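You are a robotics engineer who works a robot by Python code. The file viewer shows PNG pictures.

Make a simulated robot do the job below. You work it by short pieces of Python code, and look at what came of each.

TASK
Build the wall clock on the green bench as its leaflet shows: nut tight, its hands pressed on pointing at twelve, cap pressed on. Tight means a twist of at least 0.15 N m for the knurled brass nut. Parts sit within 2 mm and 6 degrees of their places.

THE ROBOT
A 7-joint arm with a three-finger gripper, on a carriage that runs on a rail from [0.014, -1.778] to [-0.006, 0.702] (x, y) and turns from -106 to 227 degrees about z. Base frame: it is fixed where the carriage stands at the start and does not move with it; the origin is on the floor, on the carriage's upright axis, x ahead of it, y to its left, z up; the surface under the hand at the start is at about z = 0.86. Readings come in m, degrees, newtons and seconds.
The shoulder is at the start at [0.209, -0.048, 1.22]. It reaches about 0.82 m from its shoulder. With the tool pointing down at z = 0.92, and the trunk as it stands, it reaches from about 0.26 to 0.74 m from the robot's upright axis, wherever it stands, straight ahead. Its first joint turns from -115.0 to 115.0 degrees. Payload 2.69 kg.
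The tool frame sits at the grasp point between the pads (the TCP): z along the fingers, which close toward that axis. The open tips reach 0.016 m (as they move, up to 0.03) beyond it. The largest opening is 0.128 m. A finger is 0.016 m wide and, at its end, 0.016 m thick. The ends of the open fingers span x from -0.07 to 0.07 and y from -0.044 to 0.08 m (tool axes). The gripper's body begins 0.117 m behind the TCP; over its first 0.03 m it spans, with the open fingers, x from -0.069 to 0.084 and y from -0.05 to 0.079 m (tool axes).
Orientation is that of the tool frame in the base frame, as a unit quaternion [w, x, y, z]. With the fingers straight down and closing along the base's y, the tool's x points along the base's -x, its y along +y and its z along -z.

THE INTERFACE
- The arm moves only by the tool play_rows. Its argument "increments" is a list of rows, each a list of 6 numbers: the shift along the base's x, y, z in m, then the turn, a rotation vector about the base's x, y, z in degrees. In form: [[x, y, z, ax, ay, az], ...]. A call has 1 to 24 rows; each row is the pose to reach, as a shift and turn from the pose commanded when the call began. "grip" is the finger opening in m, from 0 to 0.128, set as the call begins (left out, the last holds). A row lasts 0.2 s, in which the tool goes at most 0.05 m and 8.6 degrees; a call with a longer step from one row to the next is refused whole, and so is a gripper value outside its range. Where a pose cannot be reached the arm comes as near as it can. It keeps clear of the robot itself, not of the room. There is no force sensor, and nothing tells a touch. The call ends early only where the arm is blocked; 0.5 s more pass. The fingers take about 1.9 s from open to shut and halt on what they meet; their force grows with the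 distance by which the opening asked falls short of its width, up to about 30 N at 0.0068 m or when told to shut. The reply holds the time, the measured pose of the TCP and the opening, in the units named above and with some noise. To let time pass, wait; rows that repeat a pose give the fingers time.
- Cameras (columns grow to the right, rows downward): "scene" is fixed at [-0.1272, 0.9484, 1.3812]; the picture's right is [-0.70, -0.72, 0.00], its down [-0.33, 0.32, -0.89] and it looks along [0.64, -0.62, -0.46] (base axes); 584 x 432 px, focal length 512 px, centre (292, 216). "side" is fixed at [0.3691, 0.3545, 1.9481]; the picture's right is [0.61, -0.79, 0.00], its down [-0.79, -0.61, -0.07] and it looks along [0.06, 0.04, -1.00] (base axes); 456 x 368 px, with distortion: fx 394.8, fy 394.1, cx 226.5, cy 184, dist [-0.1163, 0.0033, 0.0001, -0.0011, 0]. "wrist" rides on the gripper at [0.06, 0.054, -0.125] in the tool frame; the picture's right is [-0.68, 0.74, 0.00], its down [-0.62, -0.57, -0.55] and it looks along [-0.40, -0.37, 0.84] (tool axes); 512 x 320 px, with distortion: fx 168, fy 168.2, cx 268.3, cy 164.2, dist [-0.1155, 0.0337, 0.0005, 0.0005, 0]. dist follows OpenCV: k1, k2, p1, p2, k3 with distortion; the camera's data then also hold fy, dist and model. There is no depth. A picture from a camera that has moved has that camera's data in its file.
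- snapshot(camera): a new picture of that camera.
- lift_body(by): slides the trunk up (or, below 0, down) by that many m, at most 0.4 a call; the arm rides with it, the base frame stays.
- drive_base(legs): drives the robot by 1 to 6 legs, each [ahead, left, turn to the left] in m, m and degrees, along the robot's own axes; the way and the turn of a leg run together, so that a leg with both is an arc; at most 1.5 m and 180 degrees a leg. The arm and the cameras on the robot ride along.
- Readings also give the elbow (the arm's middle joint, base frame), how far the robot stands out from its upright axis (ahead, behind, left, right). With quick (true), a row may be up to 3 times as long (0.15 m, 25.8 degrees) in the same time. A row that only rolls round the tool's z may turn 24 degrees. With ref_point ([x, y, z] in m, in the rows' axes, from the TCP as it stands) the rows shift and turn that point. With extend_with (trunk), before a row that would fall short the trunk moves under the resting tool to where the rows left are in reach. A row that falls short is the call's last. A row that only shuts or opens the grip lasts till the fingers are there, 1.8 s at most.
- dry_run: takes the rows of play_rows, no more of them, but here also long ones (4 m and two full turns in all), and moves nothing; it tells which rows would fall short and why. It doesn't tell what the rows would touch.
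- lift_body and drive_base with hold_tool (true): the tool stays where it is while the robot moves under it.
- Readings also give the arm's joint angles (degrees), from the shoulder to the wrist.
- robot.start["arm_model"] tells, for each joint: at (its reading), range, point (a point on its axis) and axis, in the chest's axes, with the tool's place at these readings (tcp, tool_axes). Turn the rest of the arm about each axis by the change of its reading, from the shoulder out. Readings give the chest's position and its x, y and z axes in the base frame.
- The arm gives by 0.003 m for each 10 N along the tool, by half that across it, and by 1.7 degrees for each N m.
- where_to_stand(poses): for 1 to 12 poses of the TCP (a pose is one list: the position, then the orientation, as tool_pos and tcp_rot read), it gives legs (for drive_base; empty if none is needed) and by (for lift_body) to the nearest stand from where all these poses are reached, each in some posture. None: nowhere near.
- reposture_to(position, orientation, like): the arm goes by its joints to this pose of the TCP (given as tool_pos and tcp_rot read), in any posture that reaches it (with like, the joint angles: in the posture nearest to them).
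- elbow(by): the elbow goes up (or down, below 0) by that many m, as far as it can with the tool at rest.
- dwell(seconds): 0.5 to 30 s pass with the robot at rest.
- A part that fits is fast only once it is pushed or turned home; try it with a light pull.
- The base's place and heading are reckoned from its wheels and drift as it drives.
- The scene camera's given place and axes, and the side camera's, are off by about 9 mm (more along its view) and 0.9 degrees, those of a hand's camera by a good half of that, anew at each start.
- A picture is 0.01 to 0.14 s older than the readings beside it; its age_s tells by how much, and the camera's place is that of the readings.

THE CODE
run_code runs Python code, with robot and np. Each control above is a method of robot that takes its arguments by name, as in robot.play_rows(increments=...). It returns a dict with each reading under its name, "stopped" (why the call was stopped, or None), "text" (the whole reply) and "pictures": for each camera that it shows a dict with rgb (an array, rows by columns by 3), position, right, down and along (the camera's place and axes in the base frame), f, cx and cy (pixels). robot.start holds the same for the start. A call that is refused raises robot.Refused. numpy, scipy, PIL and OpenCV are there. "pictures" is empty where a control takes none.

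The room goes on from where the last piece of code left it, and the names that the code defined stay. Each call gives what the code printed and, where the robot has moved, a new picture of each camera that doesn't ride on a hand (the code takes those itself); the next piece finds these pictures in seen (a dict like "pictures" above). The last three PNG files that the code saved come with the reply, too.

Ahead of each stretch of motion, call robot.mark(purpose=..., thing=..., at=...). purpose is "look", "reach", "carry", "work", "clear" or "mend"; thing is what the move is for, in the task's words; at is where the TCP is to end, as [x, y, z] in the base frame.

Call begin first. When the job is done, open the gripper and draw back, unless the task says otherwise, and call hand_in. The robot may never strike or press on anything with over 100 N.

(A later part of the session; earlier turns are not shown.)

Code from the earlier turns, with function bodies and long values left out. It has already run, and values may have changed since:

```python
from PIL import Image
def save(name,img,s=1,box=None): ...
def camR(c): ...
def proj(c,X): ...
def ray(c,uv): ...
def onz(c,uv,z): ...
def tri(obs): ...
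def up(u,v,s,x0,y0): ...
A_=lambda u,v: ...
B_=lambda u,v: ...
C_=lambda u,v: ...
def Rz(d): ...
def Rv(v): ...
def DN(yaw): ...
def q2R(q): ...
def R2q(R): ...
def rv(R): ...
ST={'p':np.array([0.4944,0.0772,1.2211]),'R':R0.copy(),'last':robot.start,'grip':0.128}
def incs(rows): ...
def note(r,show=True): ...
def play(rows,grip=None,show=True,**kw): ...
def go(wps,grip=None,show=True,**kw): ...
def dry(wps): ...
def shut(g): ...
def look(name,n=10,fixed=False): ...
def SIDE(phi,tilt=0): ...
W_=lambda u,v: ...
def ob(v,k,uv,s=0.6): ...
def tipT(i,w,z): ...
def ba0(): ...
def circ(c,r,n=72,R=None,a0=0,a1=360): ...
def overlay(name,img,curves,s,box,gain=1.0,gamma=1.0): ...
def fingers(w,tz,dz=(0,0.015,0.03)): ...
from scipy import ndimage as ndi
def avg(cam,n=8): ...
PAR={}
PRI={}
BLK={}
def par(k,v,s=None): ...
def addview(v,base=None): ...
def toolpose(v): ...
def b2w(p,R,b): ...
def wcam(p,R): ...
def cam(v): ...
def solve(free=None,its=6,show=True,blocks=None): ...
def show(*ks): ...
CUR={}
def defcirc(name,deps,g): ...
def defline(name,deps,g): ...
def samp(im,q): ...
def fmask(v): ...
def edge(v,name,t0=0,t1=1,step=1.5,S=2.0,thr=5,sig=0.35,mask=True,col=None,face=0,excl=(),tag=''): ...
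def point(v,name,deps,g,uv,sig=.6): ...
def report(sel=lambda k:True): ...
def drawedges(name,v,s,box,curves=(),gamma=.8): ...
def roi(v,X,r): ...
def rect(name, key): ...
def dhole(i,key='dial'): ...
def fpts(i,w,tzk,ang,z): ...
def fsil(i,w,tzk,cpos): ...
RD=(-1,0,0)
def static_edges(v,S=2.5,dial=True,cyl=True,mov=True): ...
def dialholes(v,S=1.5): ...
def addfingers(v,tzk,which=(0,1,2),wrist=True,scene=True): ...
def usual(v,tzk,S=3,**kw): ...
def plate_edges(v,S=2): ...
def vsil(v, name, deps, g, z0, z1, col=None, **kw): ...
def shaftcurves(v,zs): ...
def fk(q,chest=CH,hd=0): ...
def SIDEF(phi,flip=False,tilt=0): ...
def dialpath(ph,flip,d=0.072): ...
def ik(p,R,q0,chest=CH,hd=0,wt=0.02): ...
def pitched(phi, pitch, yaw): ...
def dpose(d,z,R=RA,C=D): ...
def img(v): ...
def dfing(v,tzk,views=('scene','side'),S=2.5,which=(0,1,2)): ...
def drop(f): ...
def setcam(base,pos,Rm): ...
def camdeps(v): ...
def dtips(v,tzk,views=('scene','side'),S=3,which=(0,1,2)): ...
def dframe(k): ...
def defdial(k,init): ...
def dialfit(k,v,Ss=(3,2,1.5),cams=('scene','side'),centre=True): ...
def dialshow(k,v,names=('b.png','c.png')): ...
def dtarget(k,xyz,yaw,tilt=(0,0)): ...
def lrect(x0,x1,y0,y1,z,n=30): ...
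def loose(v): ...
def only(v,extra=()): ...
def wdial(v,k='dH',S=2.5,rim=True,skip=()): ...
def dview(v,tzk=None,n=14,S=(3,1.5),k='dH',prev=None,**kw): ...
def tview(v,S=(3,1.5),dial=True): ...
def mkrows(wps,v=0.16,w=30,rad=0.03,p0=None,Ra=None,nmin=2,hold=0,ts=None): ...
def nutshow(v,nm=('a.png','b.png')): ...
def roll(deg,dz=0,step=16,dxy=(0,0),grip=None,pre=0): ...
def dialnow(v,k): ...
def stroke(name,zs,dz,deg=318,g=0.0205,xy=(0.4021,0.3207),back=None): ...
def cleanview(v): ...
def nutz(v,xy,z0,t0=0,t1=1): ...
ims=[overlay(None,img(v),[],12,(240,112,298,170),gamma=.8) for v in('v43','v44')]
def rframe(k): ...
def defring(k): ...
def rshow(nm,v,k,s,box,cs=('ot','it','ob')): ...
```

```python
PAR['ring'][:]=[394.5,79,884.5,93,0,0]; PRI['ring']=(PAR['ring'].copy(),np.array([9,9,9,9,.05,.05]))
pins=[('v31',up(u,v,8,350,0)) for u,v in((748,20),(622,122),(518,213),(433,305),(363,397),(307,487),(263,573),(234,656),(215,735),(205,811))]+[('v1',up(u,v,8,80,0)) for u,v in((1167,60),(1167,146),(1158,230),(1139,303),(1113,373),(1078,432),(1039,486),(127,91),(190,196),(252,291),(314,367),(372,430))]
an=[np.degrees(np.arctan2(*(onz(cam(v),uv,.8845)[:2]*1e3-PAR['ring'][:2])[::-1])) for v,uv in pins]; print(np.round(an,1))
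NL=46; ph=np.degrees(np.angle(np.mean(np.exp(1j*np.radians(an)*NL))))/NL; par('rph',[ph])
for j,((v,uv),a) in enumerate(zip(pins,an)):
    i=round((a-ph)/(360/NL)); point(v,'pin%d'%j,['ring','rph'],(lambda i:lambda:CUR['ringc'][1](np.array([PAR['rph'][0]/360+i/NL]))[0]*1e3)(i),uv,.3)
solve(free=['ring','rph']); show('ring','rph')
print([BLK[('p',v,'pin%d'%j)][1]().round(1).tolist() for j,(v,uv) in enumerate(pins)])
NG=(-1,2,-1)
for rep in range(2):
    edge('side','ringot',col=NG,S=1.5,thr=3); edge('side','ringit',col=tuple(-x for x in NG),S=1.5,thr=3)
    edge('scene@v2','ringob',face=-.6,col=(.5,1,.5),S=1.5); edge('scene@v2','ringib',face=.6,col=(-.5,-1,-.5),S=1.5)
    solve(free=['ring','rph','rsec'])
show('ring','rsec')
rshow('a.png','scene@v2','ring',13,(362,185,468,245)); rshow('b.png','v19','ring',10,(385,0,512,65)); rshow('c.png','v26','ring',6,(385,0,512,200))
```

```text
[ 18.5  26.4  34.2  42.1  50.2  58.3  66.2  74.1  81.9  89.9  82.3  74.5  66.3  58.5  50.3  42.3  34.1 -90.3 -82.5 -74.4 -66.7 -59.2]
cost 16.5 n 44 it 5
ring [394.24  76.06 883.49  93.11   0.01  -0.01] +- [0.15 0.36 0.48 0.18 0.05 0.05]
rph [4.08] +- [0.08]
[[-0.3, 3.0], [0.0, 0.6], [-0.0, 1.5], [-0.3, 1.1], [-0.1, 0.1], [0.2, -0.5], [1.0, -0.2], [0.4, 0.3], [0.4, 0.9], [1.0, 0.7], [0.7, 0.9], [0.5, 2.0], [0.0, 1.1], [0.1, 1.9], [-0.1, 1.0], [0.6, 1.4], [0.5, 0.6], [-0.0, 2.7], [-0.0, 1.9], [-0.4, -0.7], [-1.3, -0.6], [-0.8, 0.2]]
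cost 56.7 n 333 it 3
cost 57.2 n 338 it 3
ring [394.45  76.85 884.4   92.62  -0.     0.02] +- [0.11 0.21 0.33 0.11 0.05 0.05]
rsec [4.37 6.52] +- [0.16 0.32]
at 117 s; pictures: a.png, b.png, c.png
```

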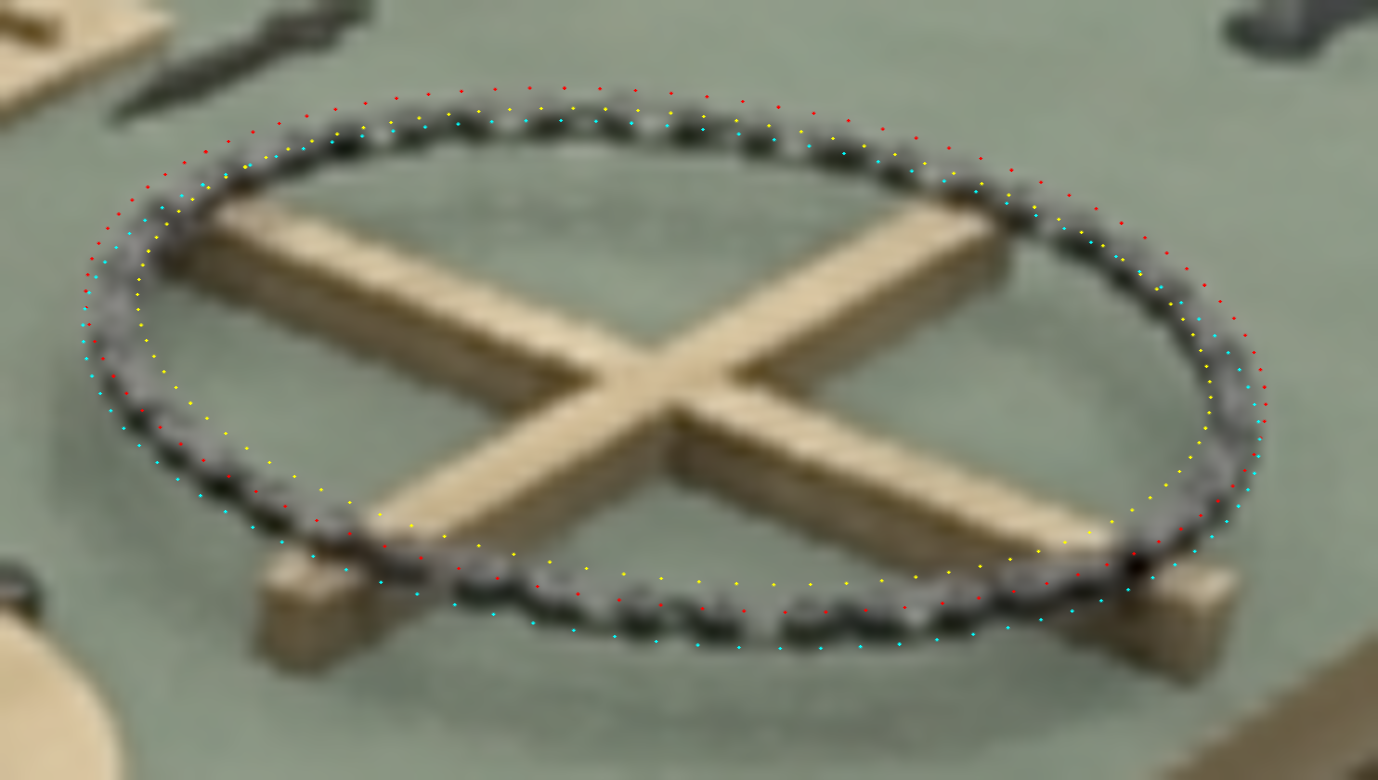

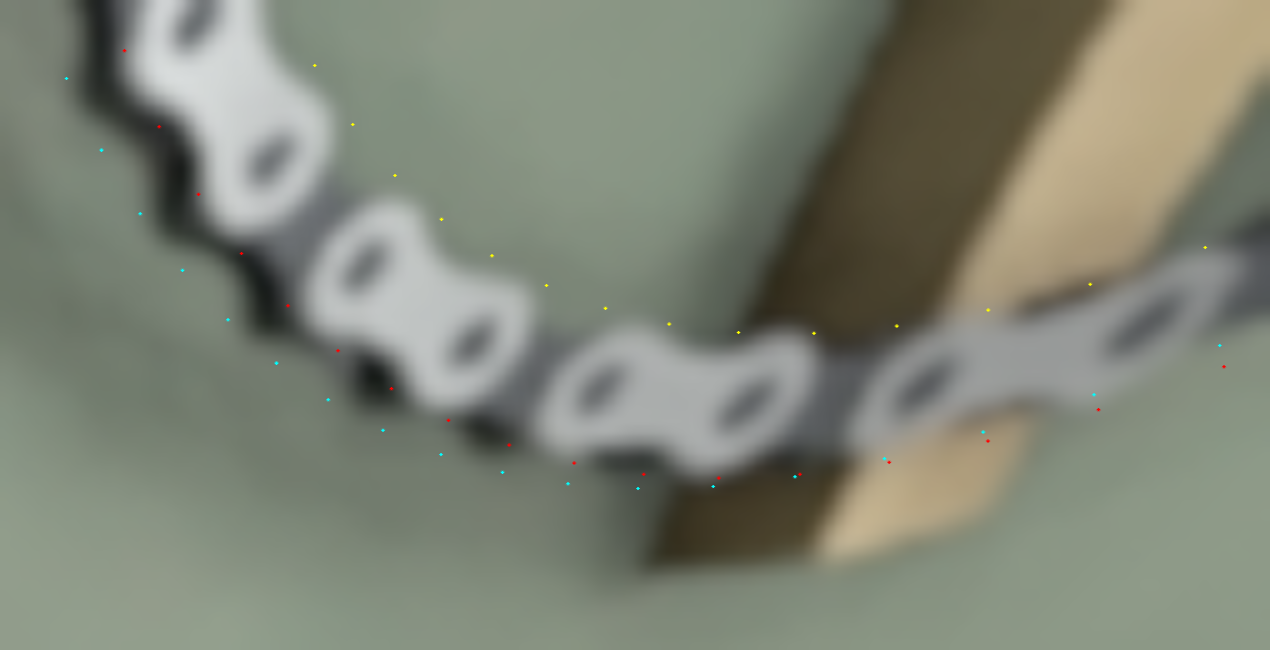

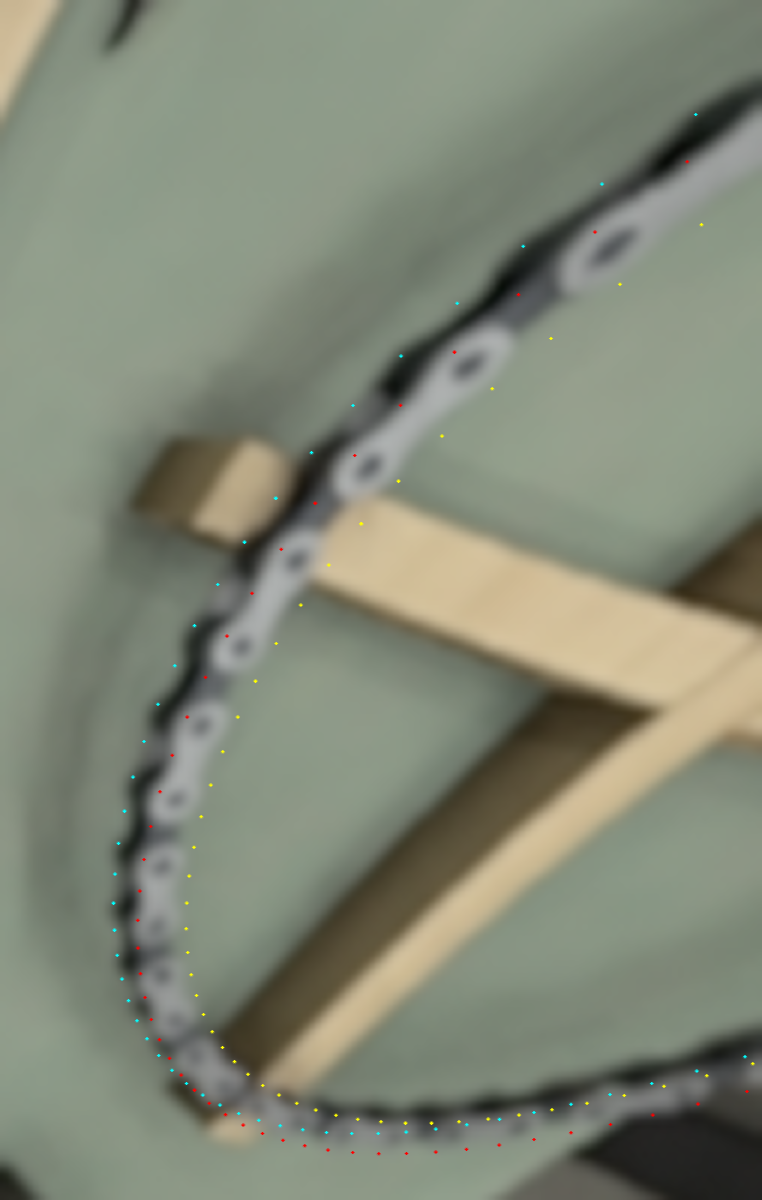

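```python
RC=np.array([394.3,76.4]); AZ=-31.1; u=np.array([np.cos(np.radians(AZ)),np.sin(np.radians(AZ))]); G=np.r_[(RC+86.8*u)*1e-3,0.9046]
YW=AZ-90
w=[([0.402,0.3209,0.992],None,.08),([0.445,0.14,0.985],DN(YW+4)),(G+[0,0,.05],DN(YW)),(G+[0,0,.018],None,.05)]
print(dry([(a[0],a[1]) for a in w]+[(G,None),(np.r_[(np.array([402,321])+88.15*u)*1e-3,.97],None)]))
go(w[:1],v=.08)
robot.mark(purpose='reach',thing='chain ring',at=[float(x) for x in G])
go(w[1:],v=.16)
v=look('v45',16,fixed=True); addview('v45'); loose('v45')
defdial('dM',[402,321,919.7,0,0,-0.95]); dialfit('dM','v45',Ss=(2,1.5),centre=False)
for s in(3,1.5):
    for i in range(4): edge('v45','tray%d'%i,.03,.97,col=RD,S=s,step=2)
    edge('v45','bench',.3,.9,col=(.3,-1,0),S=s,step=3,thr=3); only('v45')
show('dv_v45')
rshow('a.png','v45','ring',3,(0,0,512,320)); p,R=toolpose('v45')
overlay('b.png',img('v45'),[proj(cam('v45'),CUR['ring'+c][1](np.linspace(0,1,197))) for c in('ot','it')]+[proj(cam('v45'),circ(np.r_[(p+R@tipT(i,.034,.029))[:2],.8837],.008,30)) for i in range(3)],9,(200,70,340,180),gamma=.8)
```

```text
every row is in reach
t 118.5 cmd [0.402  0.3209 0.992 ] meas-cmd mm [-0.7 -2.2 -0.2] deg [0.02 0.16 0.21] w 0.0341 q [-39.8, -4.9, 31.5, 123.0, -7.3, 29.5, 141.8] chest 1.241  
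t 121.9 cmd [0.4686 0.0316 0.9226] meas-cmd mm [ 0.3  0.  -0.6] deg [0.26 0.01 0.28] w 0.0341 q [-9.4, 8.3, 41.0, 137.9, 5.5, 1.3, 115.8] chest 1.241  
cost 164.4 n 607 it 3
dM [401.96 321.19 919.51  -0.03   0.11  -0.92] +- [0.12 0.13 0.13 0.09 0.1  0.1 ]
dv_v45 [-0.07  0.57 -0.14 -0.01  0.01  0.28] +- [0.19 0.23 0.41 0.09 0.13 0.07]
at 122 s; pictures: scene, side, a.png, b.png
```

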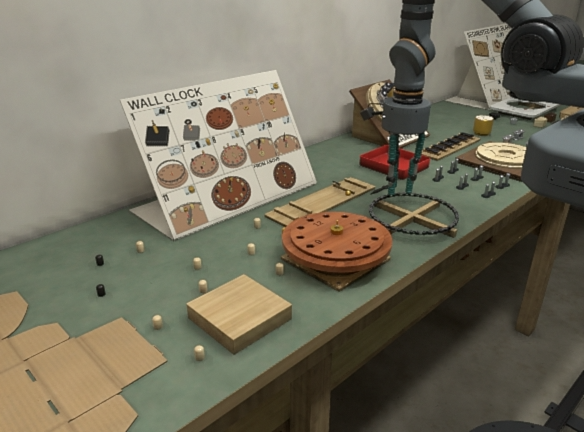

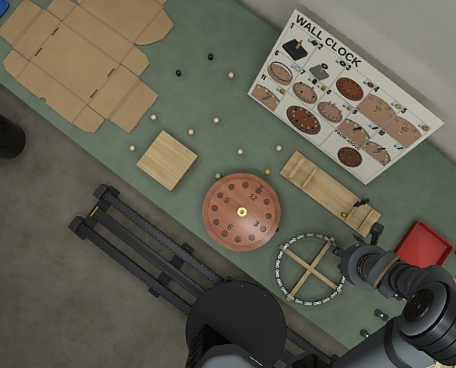

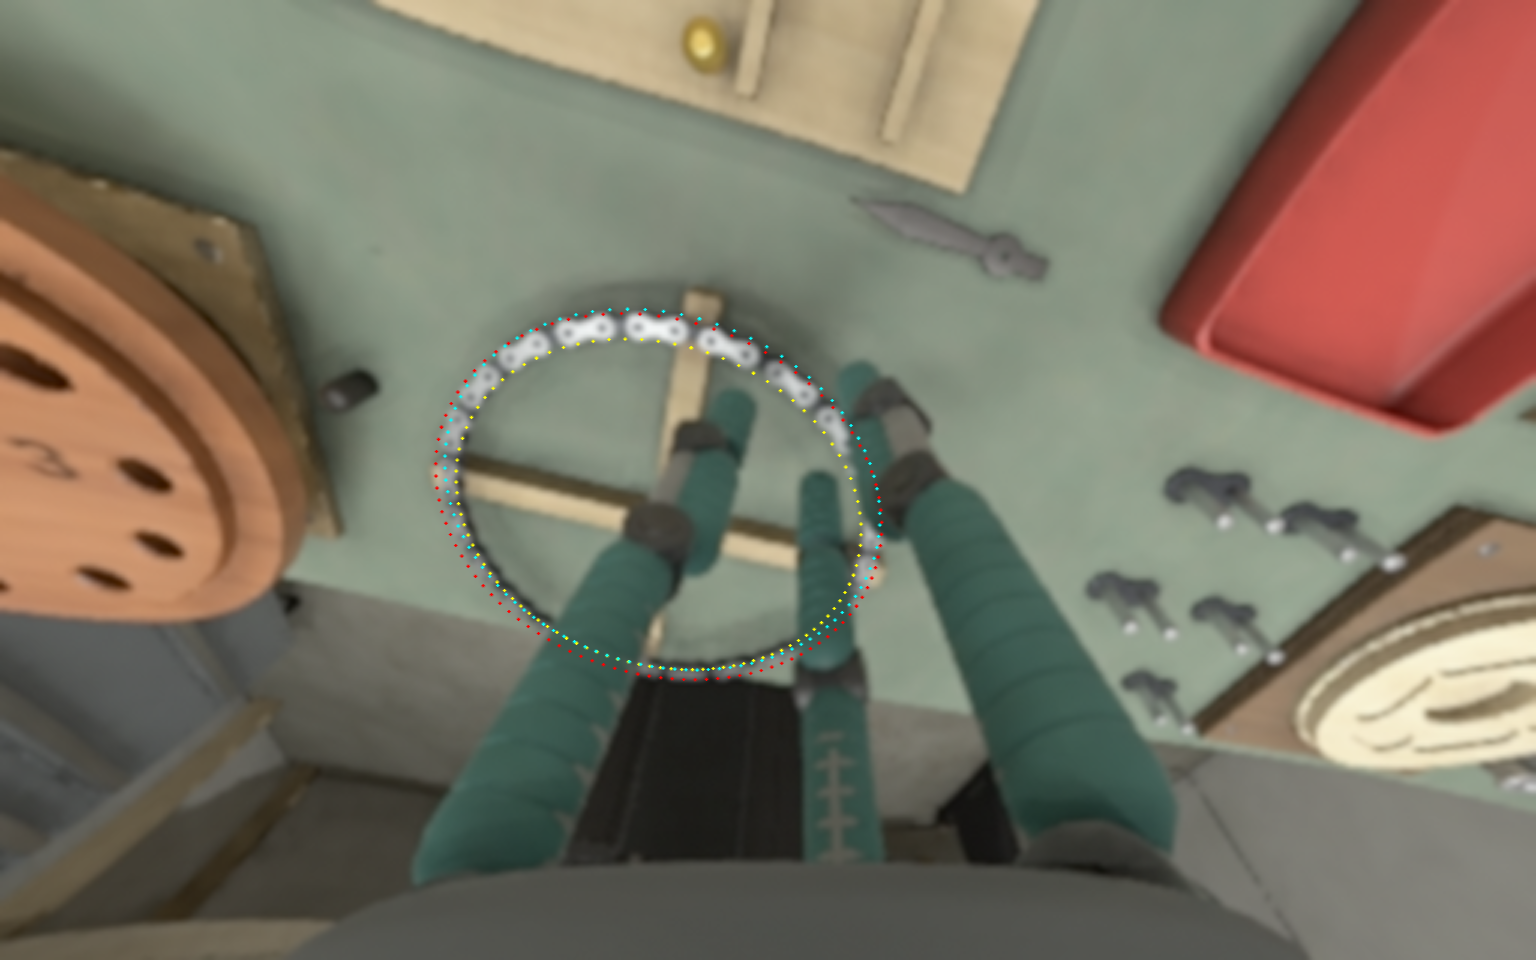

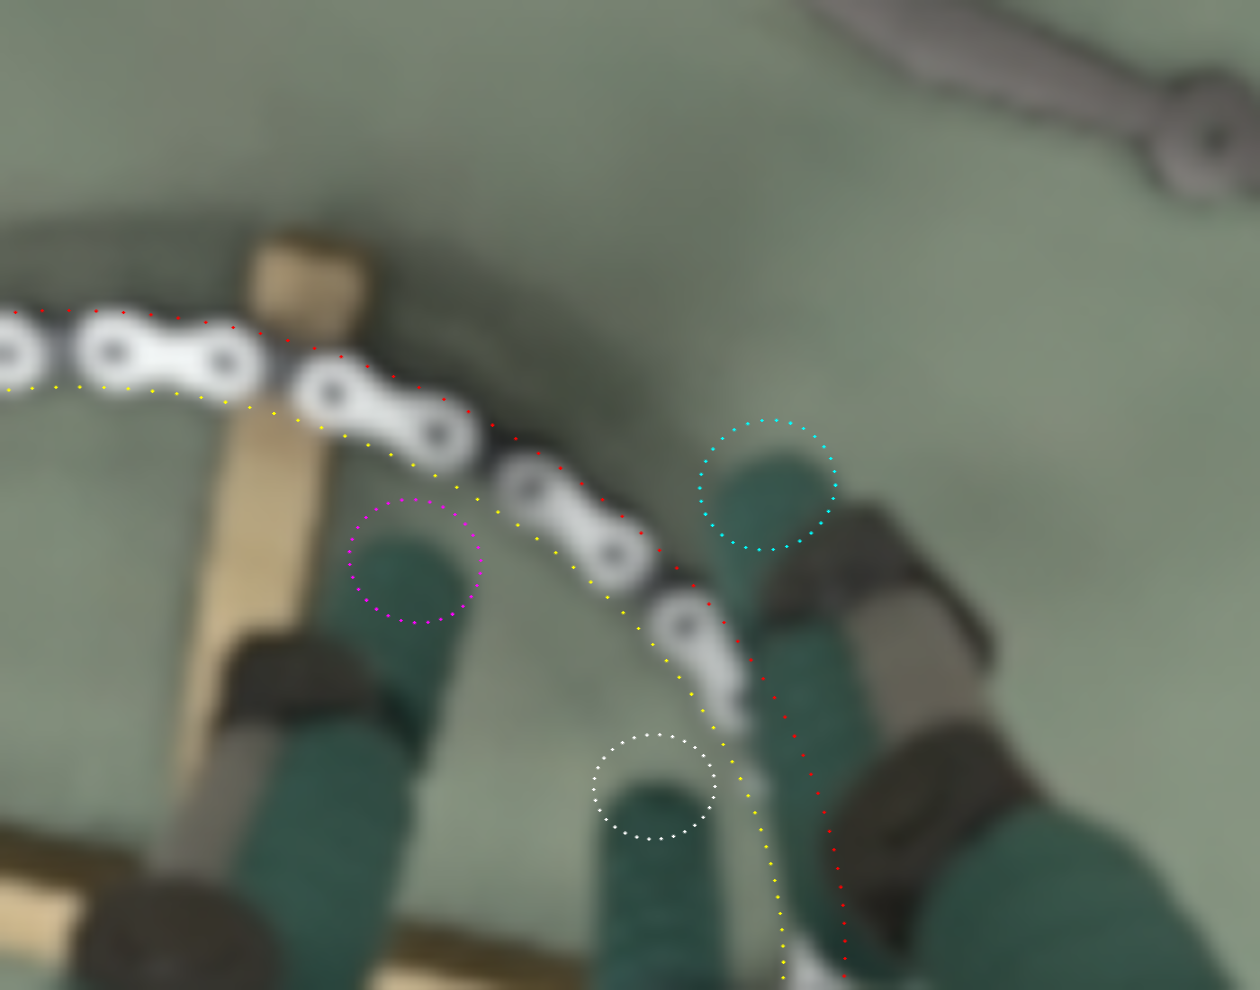

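```python
go([(G+np.r_[0.0006*u,0],None)],v=.03)
v=look('v46',8); save('a.png',v['rgb'],7,(200,70,340,180))
shut(0.0)
robot.mark(purpose='carry',thing='chain ring',at=[float(x) for x in np.r_[(np.array([402,321.1])+88*u)*1e-3,.95]])
go([(ST['p']+[0,0,.018],None)],v=.03)
v=look('v47',16,fixed=True); addview('v47'); loose('v47')
par('r2',PAR['ring']+[0,0,16,0,0,0]); PAR['r2'][3]=92.7; defring('r2')
rshow('b.png','v47','r2',3,(0,0,512,320)); rshow('c.png','scene@v47','r2',11,(355,165,475,245))
```

```text
t 123.6 cmd [0.4691 0.0313 0.9046] meas-cmd mm [-0.  -2.4 -0.2] deg [ 0.16 -0.04  0.28] w 0.0341 q [-12.9, 14.2, 45.3, 136.6, -1.5, -2.2, 122.3] chest 1.241  
t 124.5 cmd [0.4691 0.0313 0.9046] meas-cmd mm [ 0.2 -2.4 -0.4] deg [ 0.16 -0.04  0.28] w 0.016 q [-12.9, 14.1, 45.3, 136.7, -1.0, -2.3, 121.8] chest 1.2409  
t 126.0 cmd [0.4691 0.0313 0.9226] meas-cmd mm [-0.1 -0.4  0. ] deg [0.1  0.06 0.18] w 0.016 q [-12.1, 12.7, 40.9, 137.6, 1.0, 1.8, 118.4] chest 1.241
at 126 s; pictures: scene, side, a.png, b.png, c.png
```

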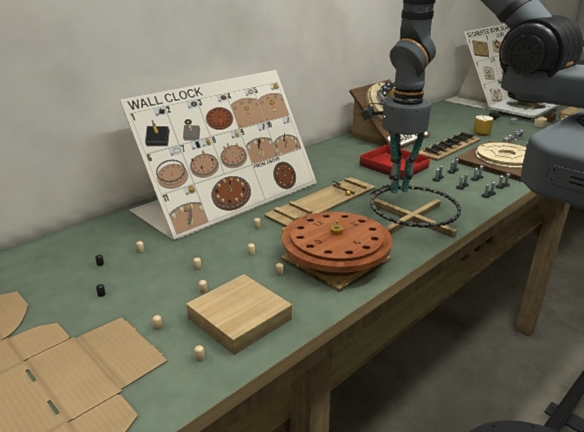

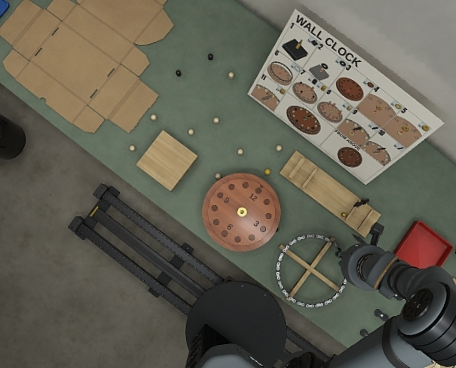

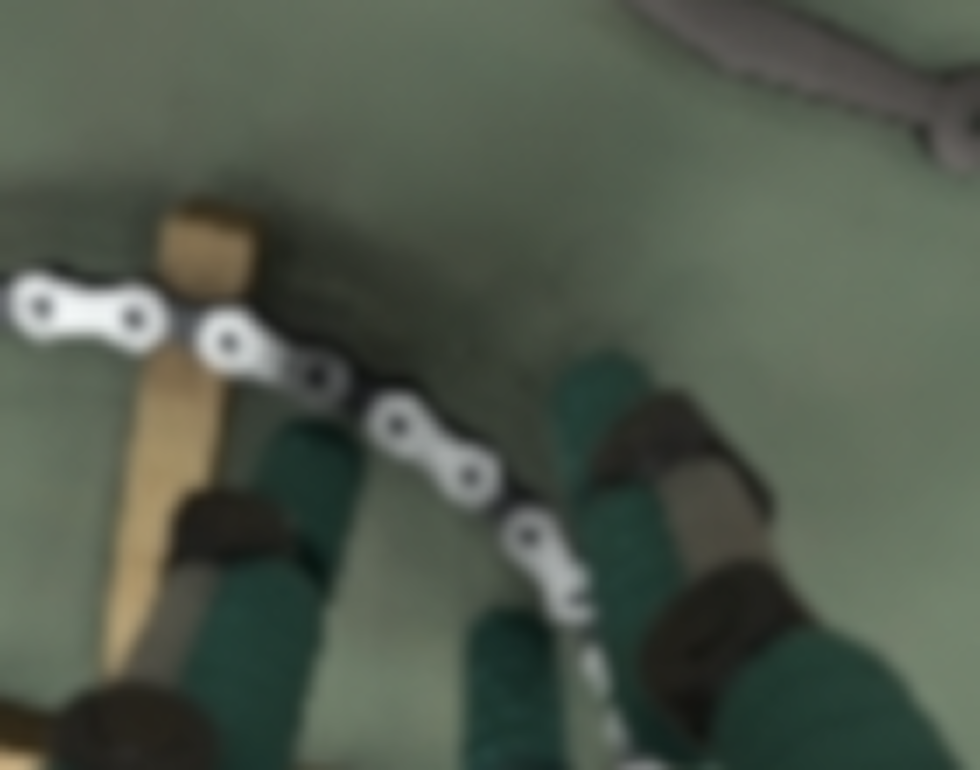

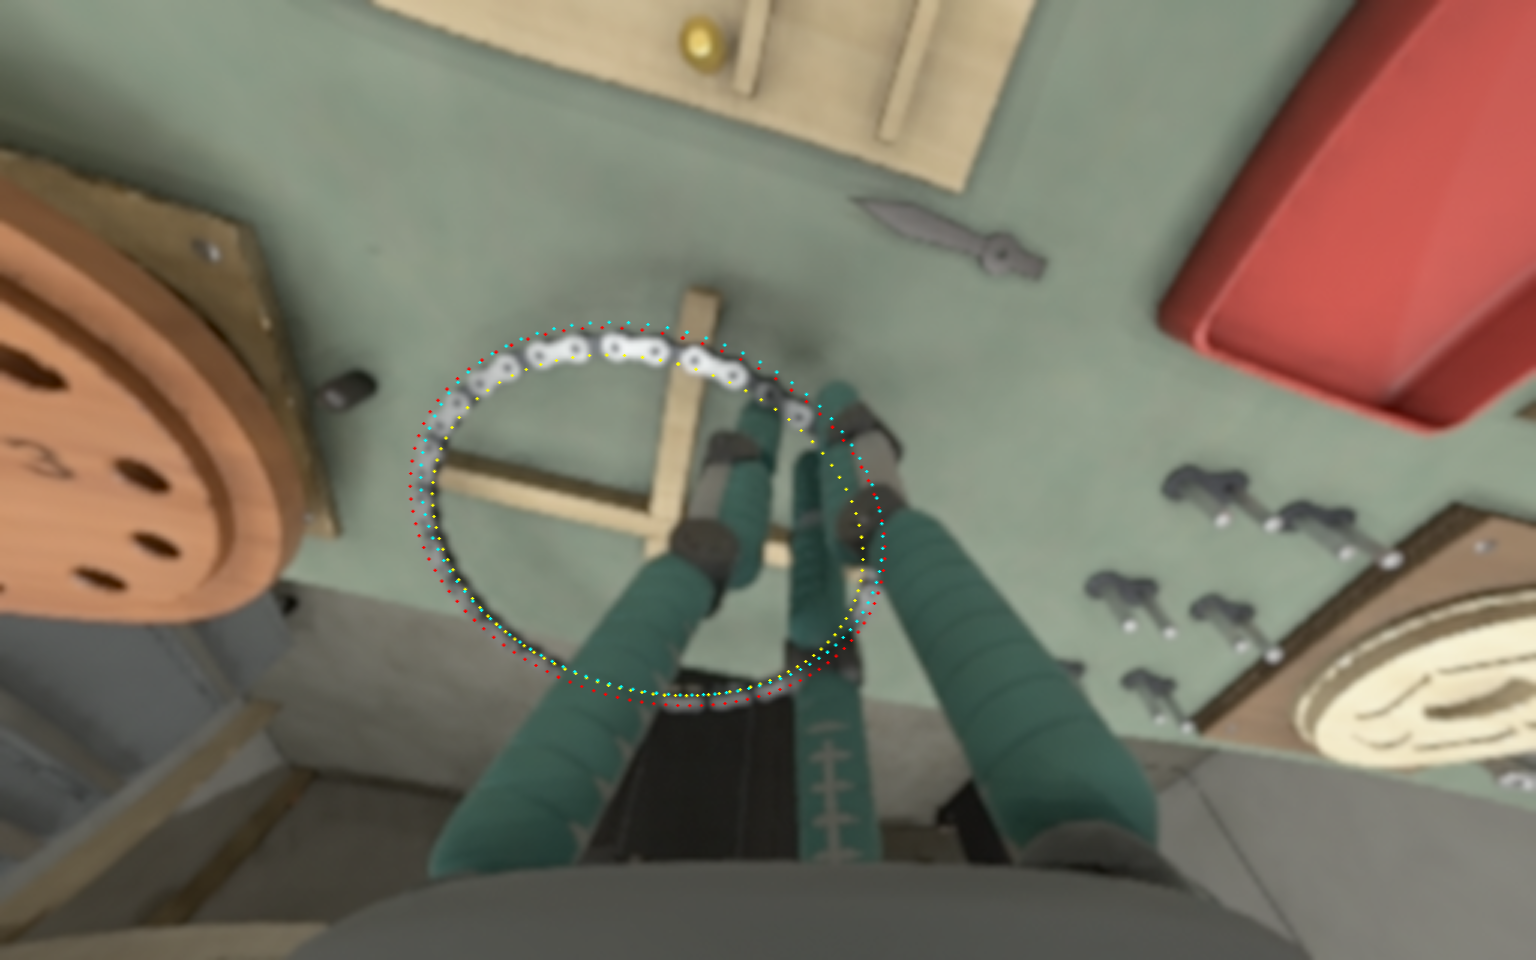

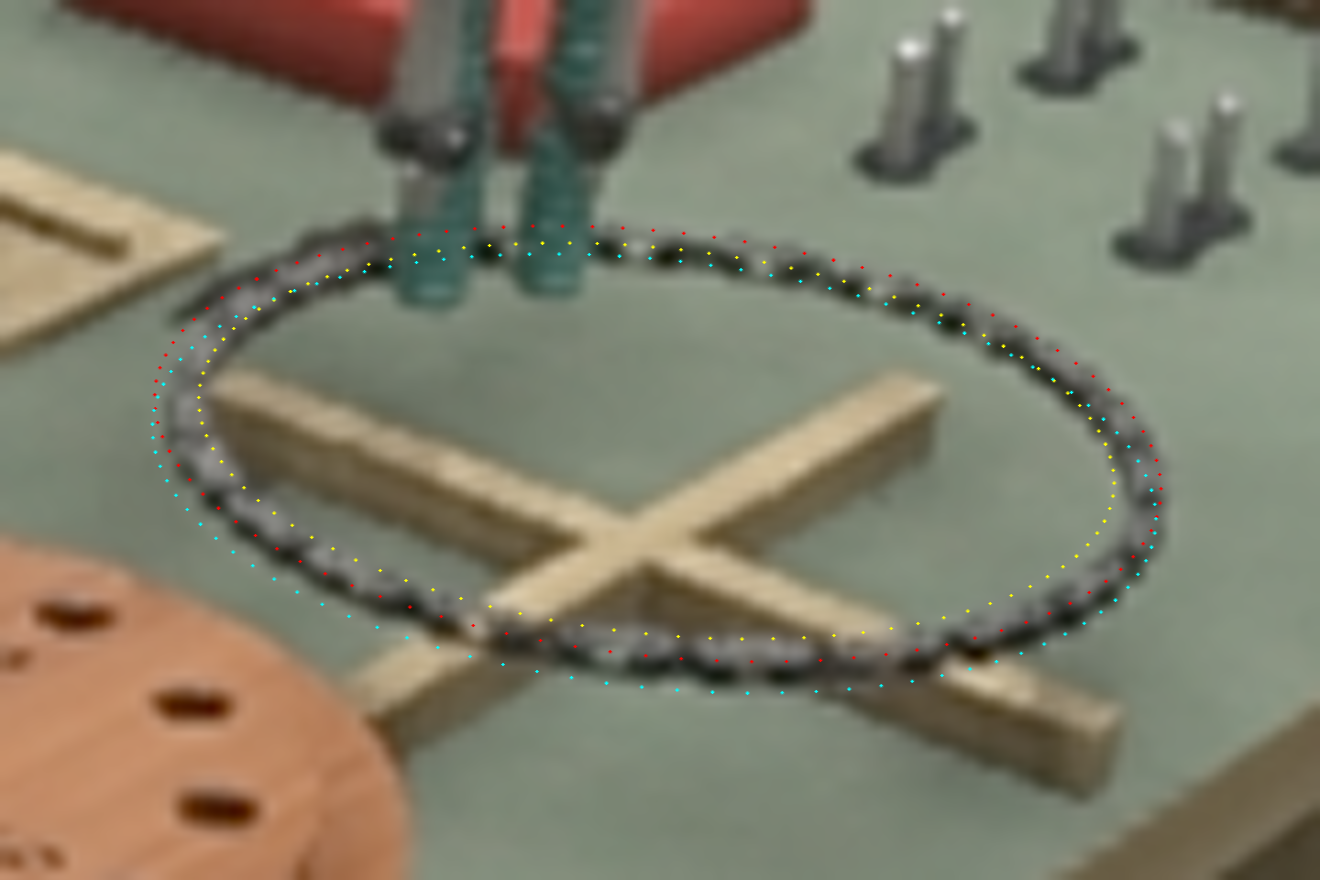

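```python
for s in(3,1.5):
    for i in range(4): edge('v47','tray%d'%i,.03,.97,col=RD,S=s,step=2)
    edge('v47','bench',.3,.9,col=(.3,-1,0),S=s,step=3,thr=3); wdial('v47','dM',S=s); only('v47')
show('dv_v47')
def ringfit(k,v,Ss=(3,2.5,1.5,1.5),pins=()):
    PRI[k]=(PAR[k].copy(),np.array([9,9,9,.02,5,5])); PRI[k][0][3]=92.7
    for S in Ss:
        edge('side@'+v,k+'ot',col=NG,S=S,thr=3); edge('side@'+v,k+'it',col=tuple(-x for x in NG),S=S,thr=3)
        edge('scene@'+v,k+'ob',face=-.6,col=(.5,1,.5),S=S); edge('scene@'+v,k+'ib',face=.6,col=(-.5,-1,-.5),S=S)
        for j,uv in enumerate(pins):
            def f(uv=uv):
                o,R=rframe(k); c=cam(v); d=ray(c,uv)[0]; t=(o*1e-3-c['position'])@R[:,2]/(d@R[:,2]); return np.array([(np.linalg.norm((c['position']+t*d)*1e3-o)-93.05)/.4])
            BLK[('p',v,k+'pin%d'%j)]=([k],f)
        solve(free=[k],blocks=lambda b:len(b)>2 and b[2].startswith(k),show=False)
    show(k)
def findpins(k,v,rng=4):
    # dark dots on the bright top plates near the predicted centre line
    g=img(v).mean(2); L=ndi.gaussian_laplace(g,1.3); uv=proj(cam(v),CUR[k+'c'][1](np.linspace(0,1,720))); m=fmask(v)
    ys,xs=np.where((L==ndi.maximum_filter(L,5))&(L>2.0)&~m); out=[]
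    for x,y in zip(xs,ys):
        if not(4<x<507 and 4<y<280) or np.min(np.hypot(*(uv-[x,y]).T))>rng: continue
        ringv=samp(img(v),np.array([x,y])+2.8*circ([0,0,0],1,12)[:,:2]).mean(1)
        if ringv.min()-g[y,x]<4: continue
        dx=(L[y,x-1]-L[y,x+1])/(2*(L[y,x-1]-2*L[y,x]+L[y,x+1])); dy=(L[y-1,x]-L[y+1,x])/(2*(L[y-1,x]-2*L[y,x]+L[y+1,x])); out.append((x+dx,y+dy))
    return np.array(out)
pn=findpins('r2','v47'); print(len(pn)); ringfit('r2','v47',pins=pn)
p,R=toolpose('v47'); o,Rr=rframe('r2'); print('ring in tool',R.T@(o*1e-3-p),R.T@Rr[:,2])
overlay('a.png',img('v47'),[pn]+[proj(cam('v47'),CUR['r2'+c][1](np.linspace(0,1,97))) for c in('ot','it')],7,(130,95,310,245),gamma=.7); rshow('c.png','scene@v47','r2',11,(355,165,475,245))
```

```text
dv_v47 [-0.73  0.09 -0.48 -0.08  0.    0.17] +- [0.1  0.11 0.2  0.06 0.05 0.03]
29
r2 [392.6   76.23 902.5   92.7    0.04  -0.27] +- [0.15 0.19 0.18 0.02 0.13 0.18]
ring in tool [-0.0004 -0.0881  0.0196] [-0.0041 -0.0031 -1.    ]
at 126 s; pictures: a.png, c.png
```

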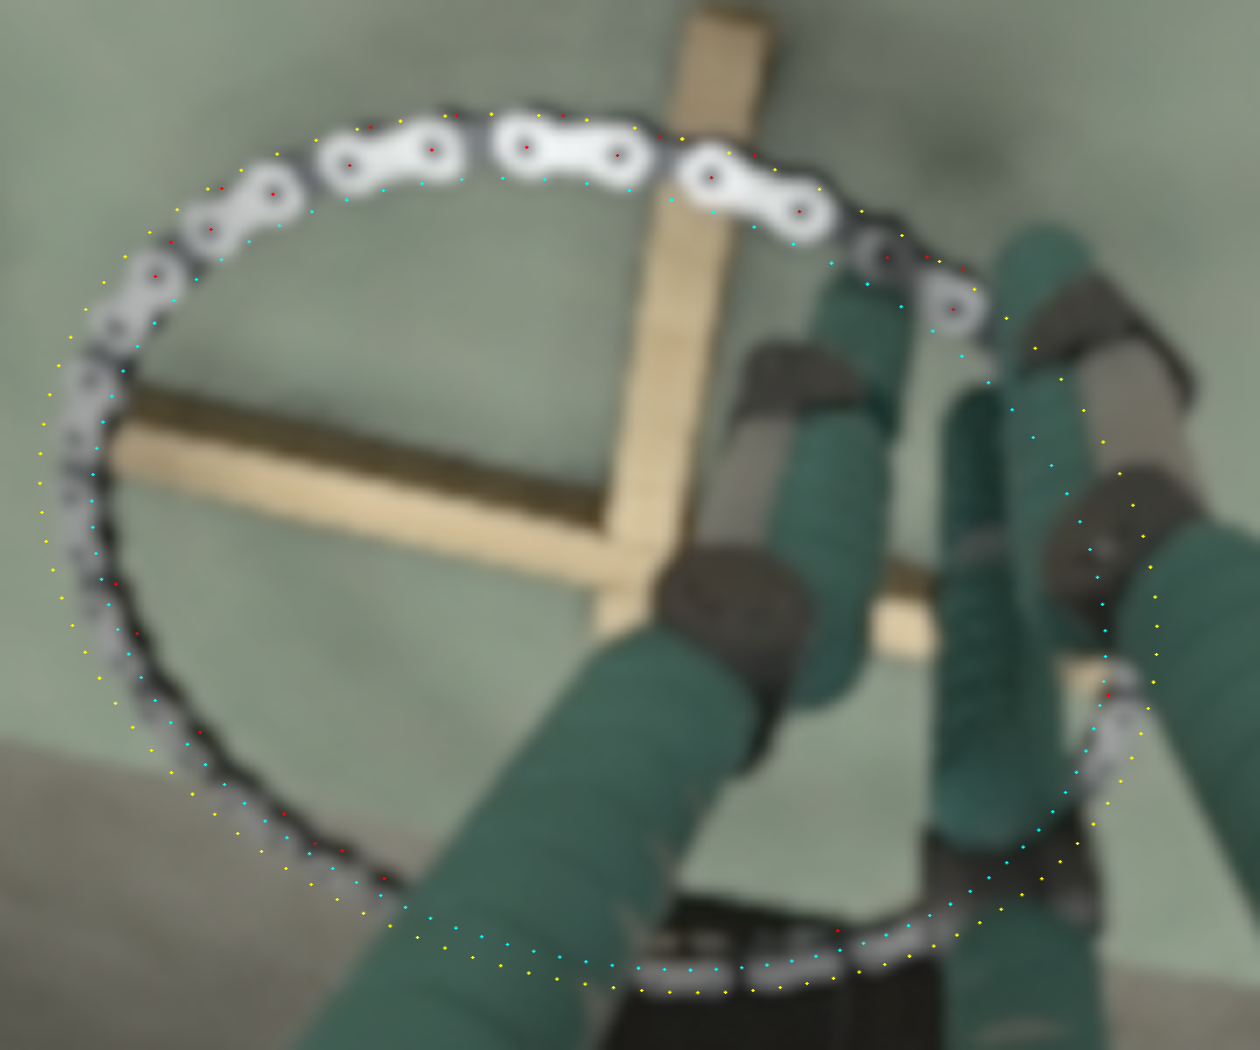

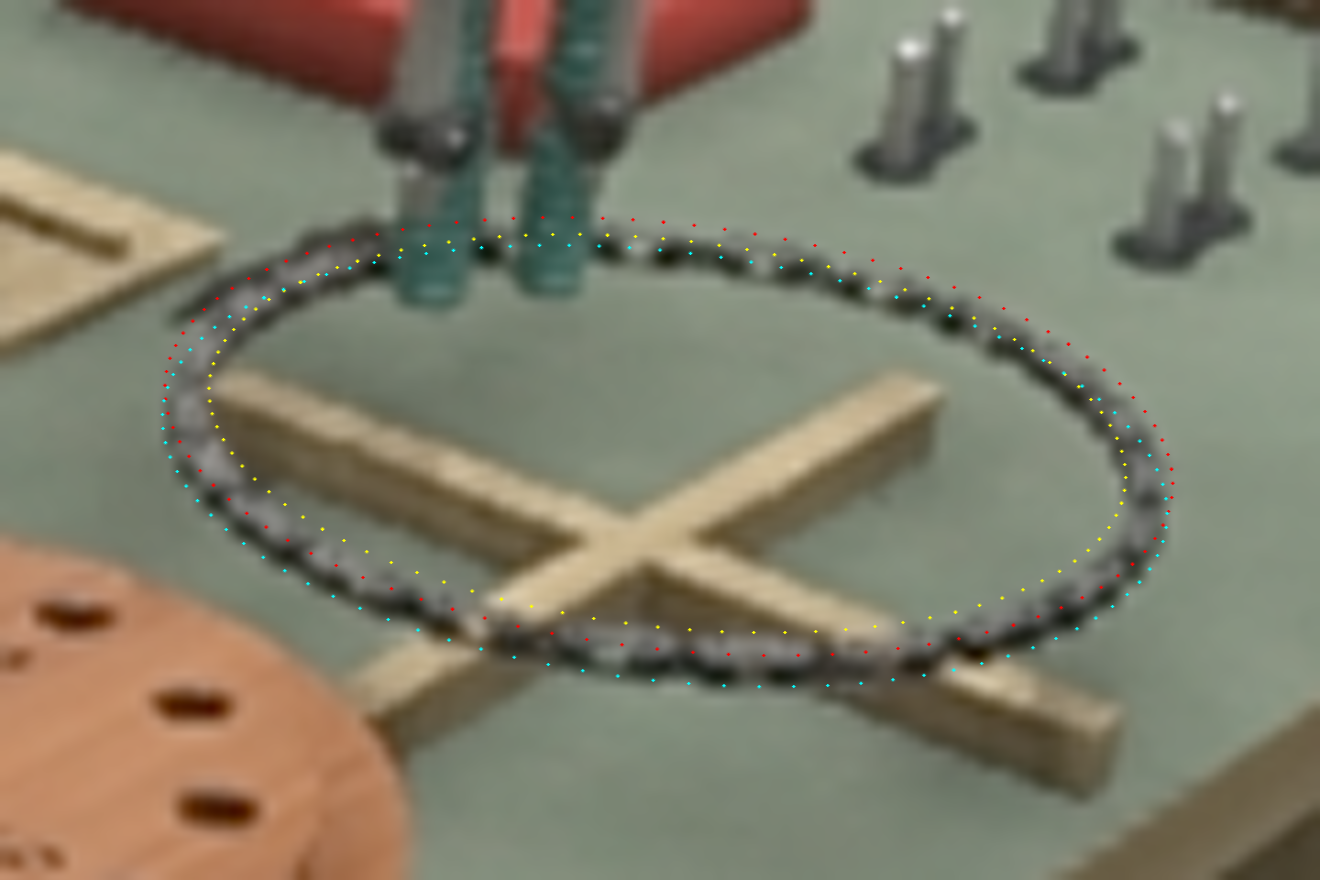

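```python
RT=R.T@(o*1e-3-p); RN=R.T@Rr[:,2]
DC=PAR['dM'][:2].copy(); print(DC)
tang=np.array([-u[1],u[0],0]); Rt=Rv(-tang*2.65)@DN(YW)   # far side down
def ringpose(zt,c=DC):
    q=Rt@(RT+[0,0,.0033]); return np.r_[c*1e-3-q[:2],zt]
far=lambda P: P+Rt@(RT+[0,-.093,.0065]); print(ringpose(.9494),far(ringpose(.9494)),[ (ringpose(.9494)+Rt@tipT(i,.016,.0284)) for i in range(3)])
w=[(np.r_[ST['p'][:2],.975],None,.1),(np.r_[ST['p'][0]+.003,.13,.997],None),(ringpose(.997),Rt),(ringpose(.960),None,.05)]
print(dry([a[:2] for a in w]))
go(w,v=.13)
v=look('v48',16,fixed=True); addview('v48'); loose('v48')
def wd(v,k='dM',S=(3,1.5),rim=True,tray=True,skip=()):
    for s in S:
        wdial(v,k,S=s,rim=rim,skip=skip)
        if tray:
            for i in range(4): edge(v,'tray%d'%i,.03,.97,col=RD,S=s,step=3)
        only(v)
    show('dv_'+v); return toolpose(v)
p,R=wd('v48',rim=False)
def ringfromtool(k,p,R):
    n=R@RN; par(k,[*((p+R@RT)*1e3),92.7,-np.degrees(n[1]),np.degrees(n[0])]); defring(k); show(k)
ringfromtool('r3',p,R)
cs=lambda v:[proj(cam(v),CUR['r3'+c][1](np.linspace(0,1,120))) for c in('ot','it')]+[proj(cam(v),CUR['dMface'][1](np.linspace(0,1,120)))]
overlay('a.png',img('v48'),cs('v48'),7,(120,85,320,255),gamma=.8); overlay('b.png',img('scene@v48'),cs('scene'),11,(275,195,400,275),gamma=.8); overlay('c.png',img('side@v48'),cs('side'),11,(195,165,290,258),gamma=.8)
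```

```text
[401.955  321.1938]
[0.4766 0.2767 0.9494] [0.3225 0.3691 0.915 ] [array([0.4915, 0.2677, 0.9218]), array([0.4781, 0.292 , 0.9207]), array([0.4638, 0.2682, 0.9207])]
every row is in reach
t 130.0 cmd [0.4766 0.2767 0.96  ] meas-cmd mm [ 0.4 -1.1 -0.9] deg [0.15 0.   0.18] w 0.016 q [-39.5, 6.9, 39.9, 116.2, -12.4, 26.2, 152.2] chest 1.241  
dv_v48 [0.64 0.02 0.24 0.24 0.07 0.23] +- [0.14 0.11 0.12 0.05 0.08 0.03]
r3 [402.26 321.1  936.91  92.7   -1.    -2.47] +- []
at 130 s; pictures: scene, side, a.png, b.png, c.png
```

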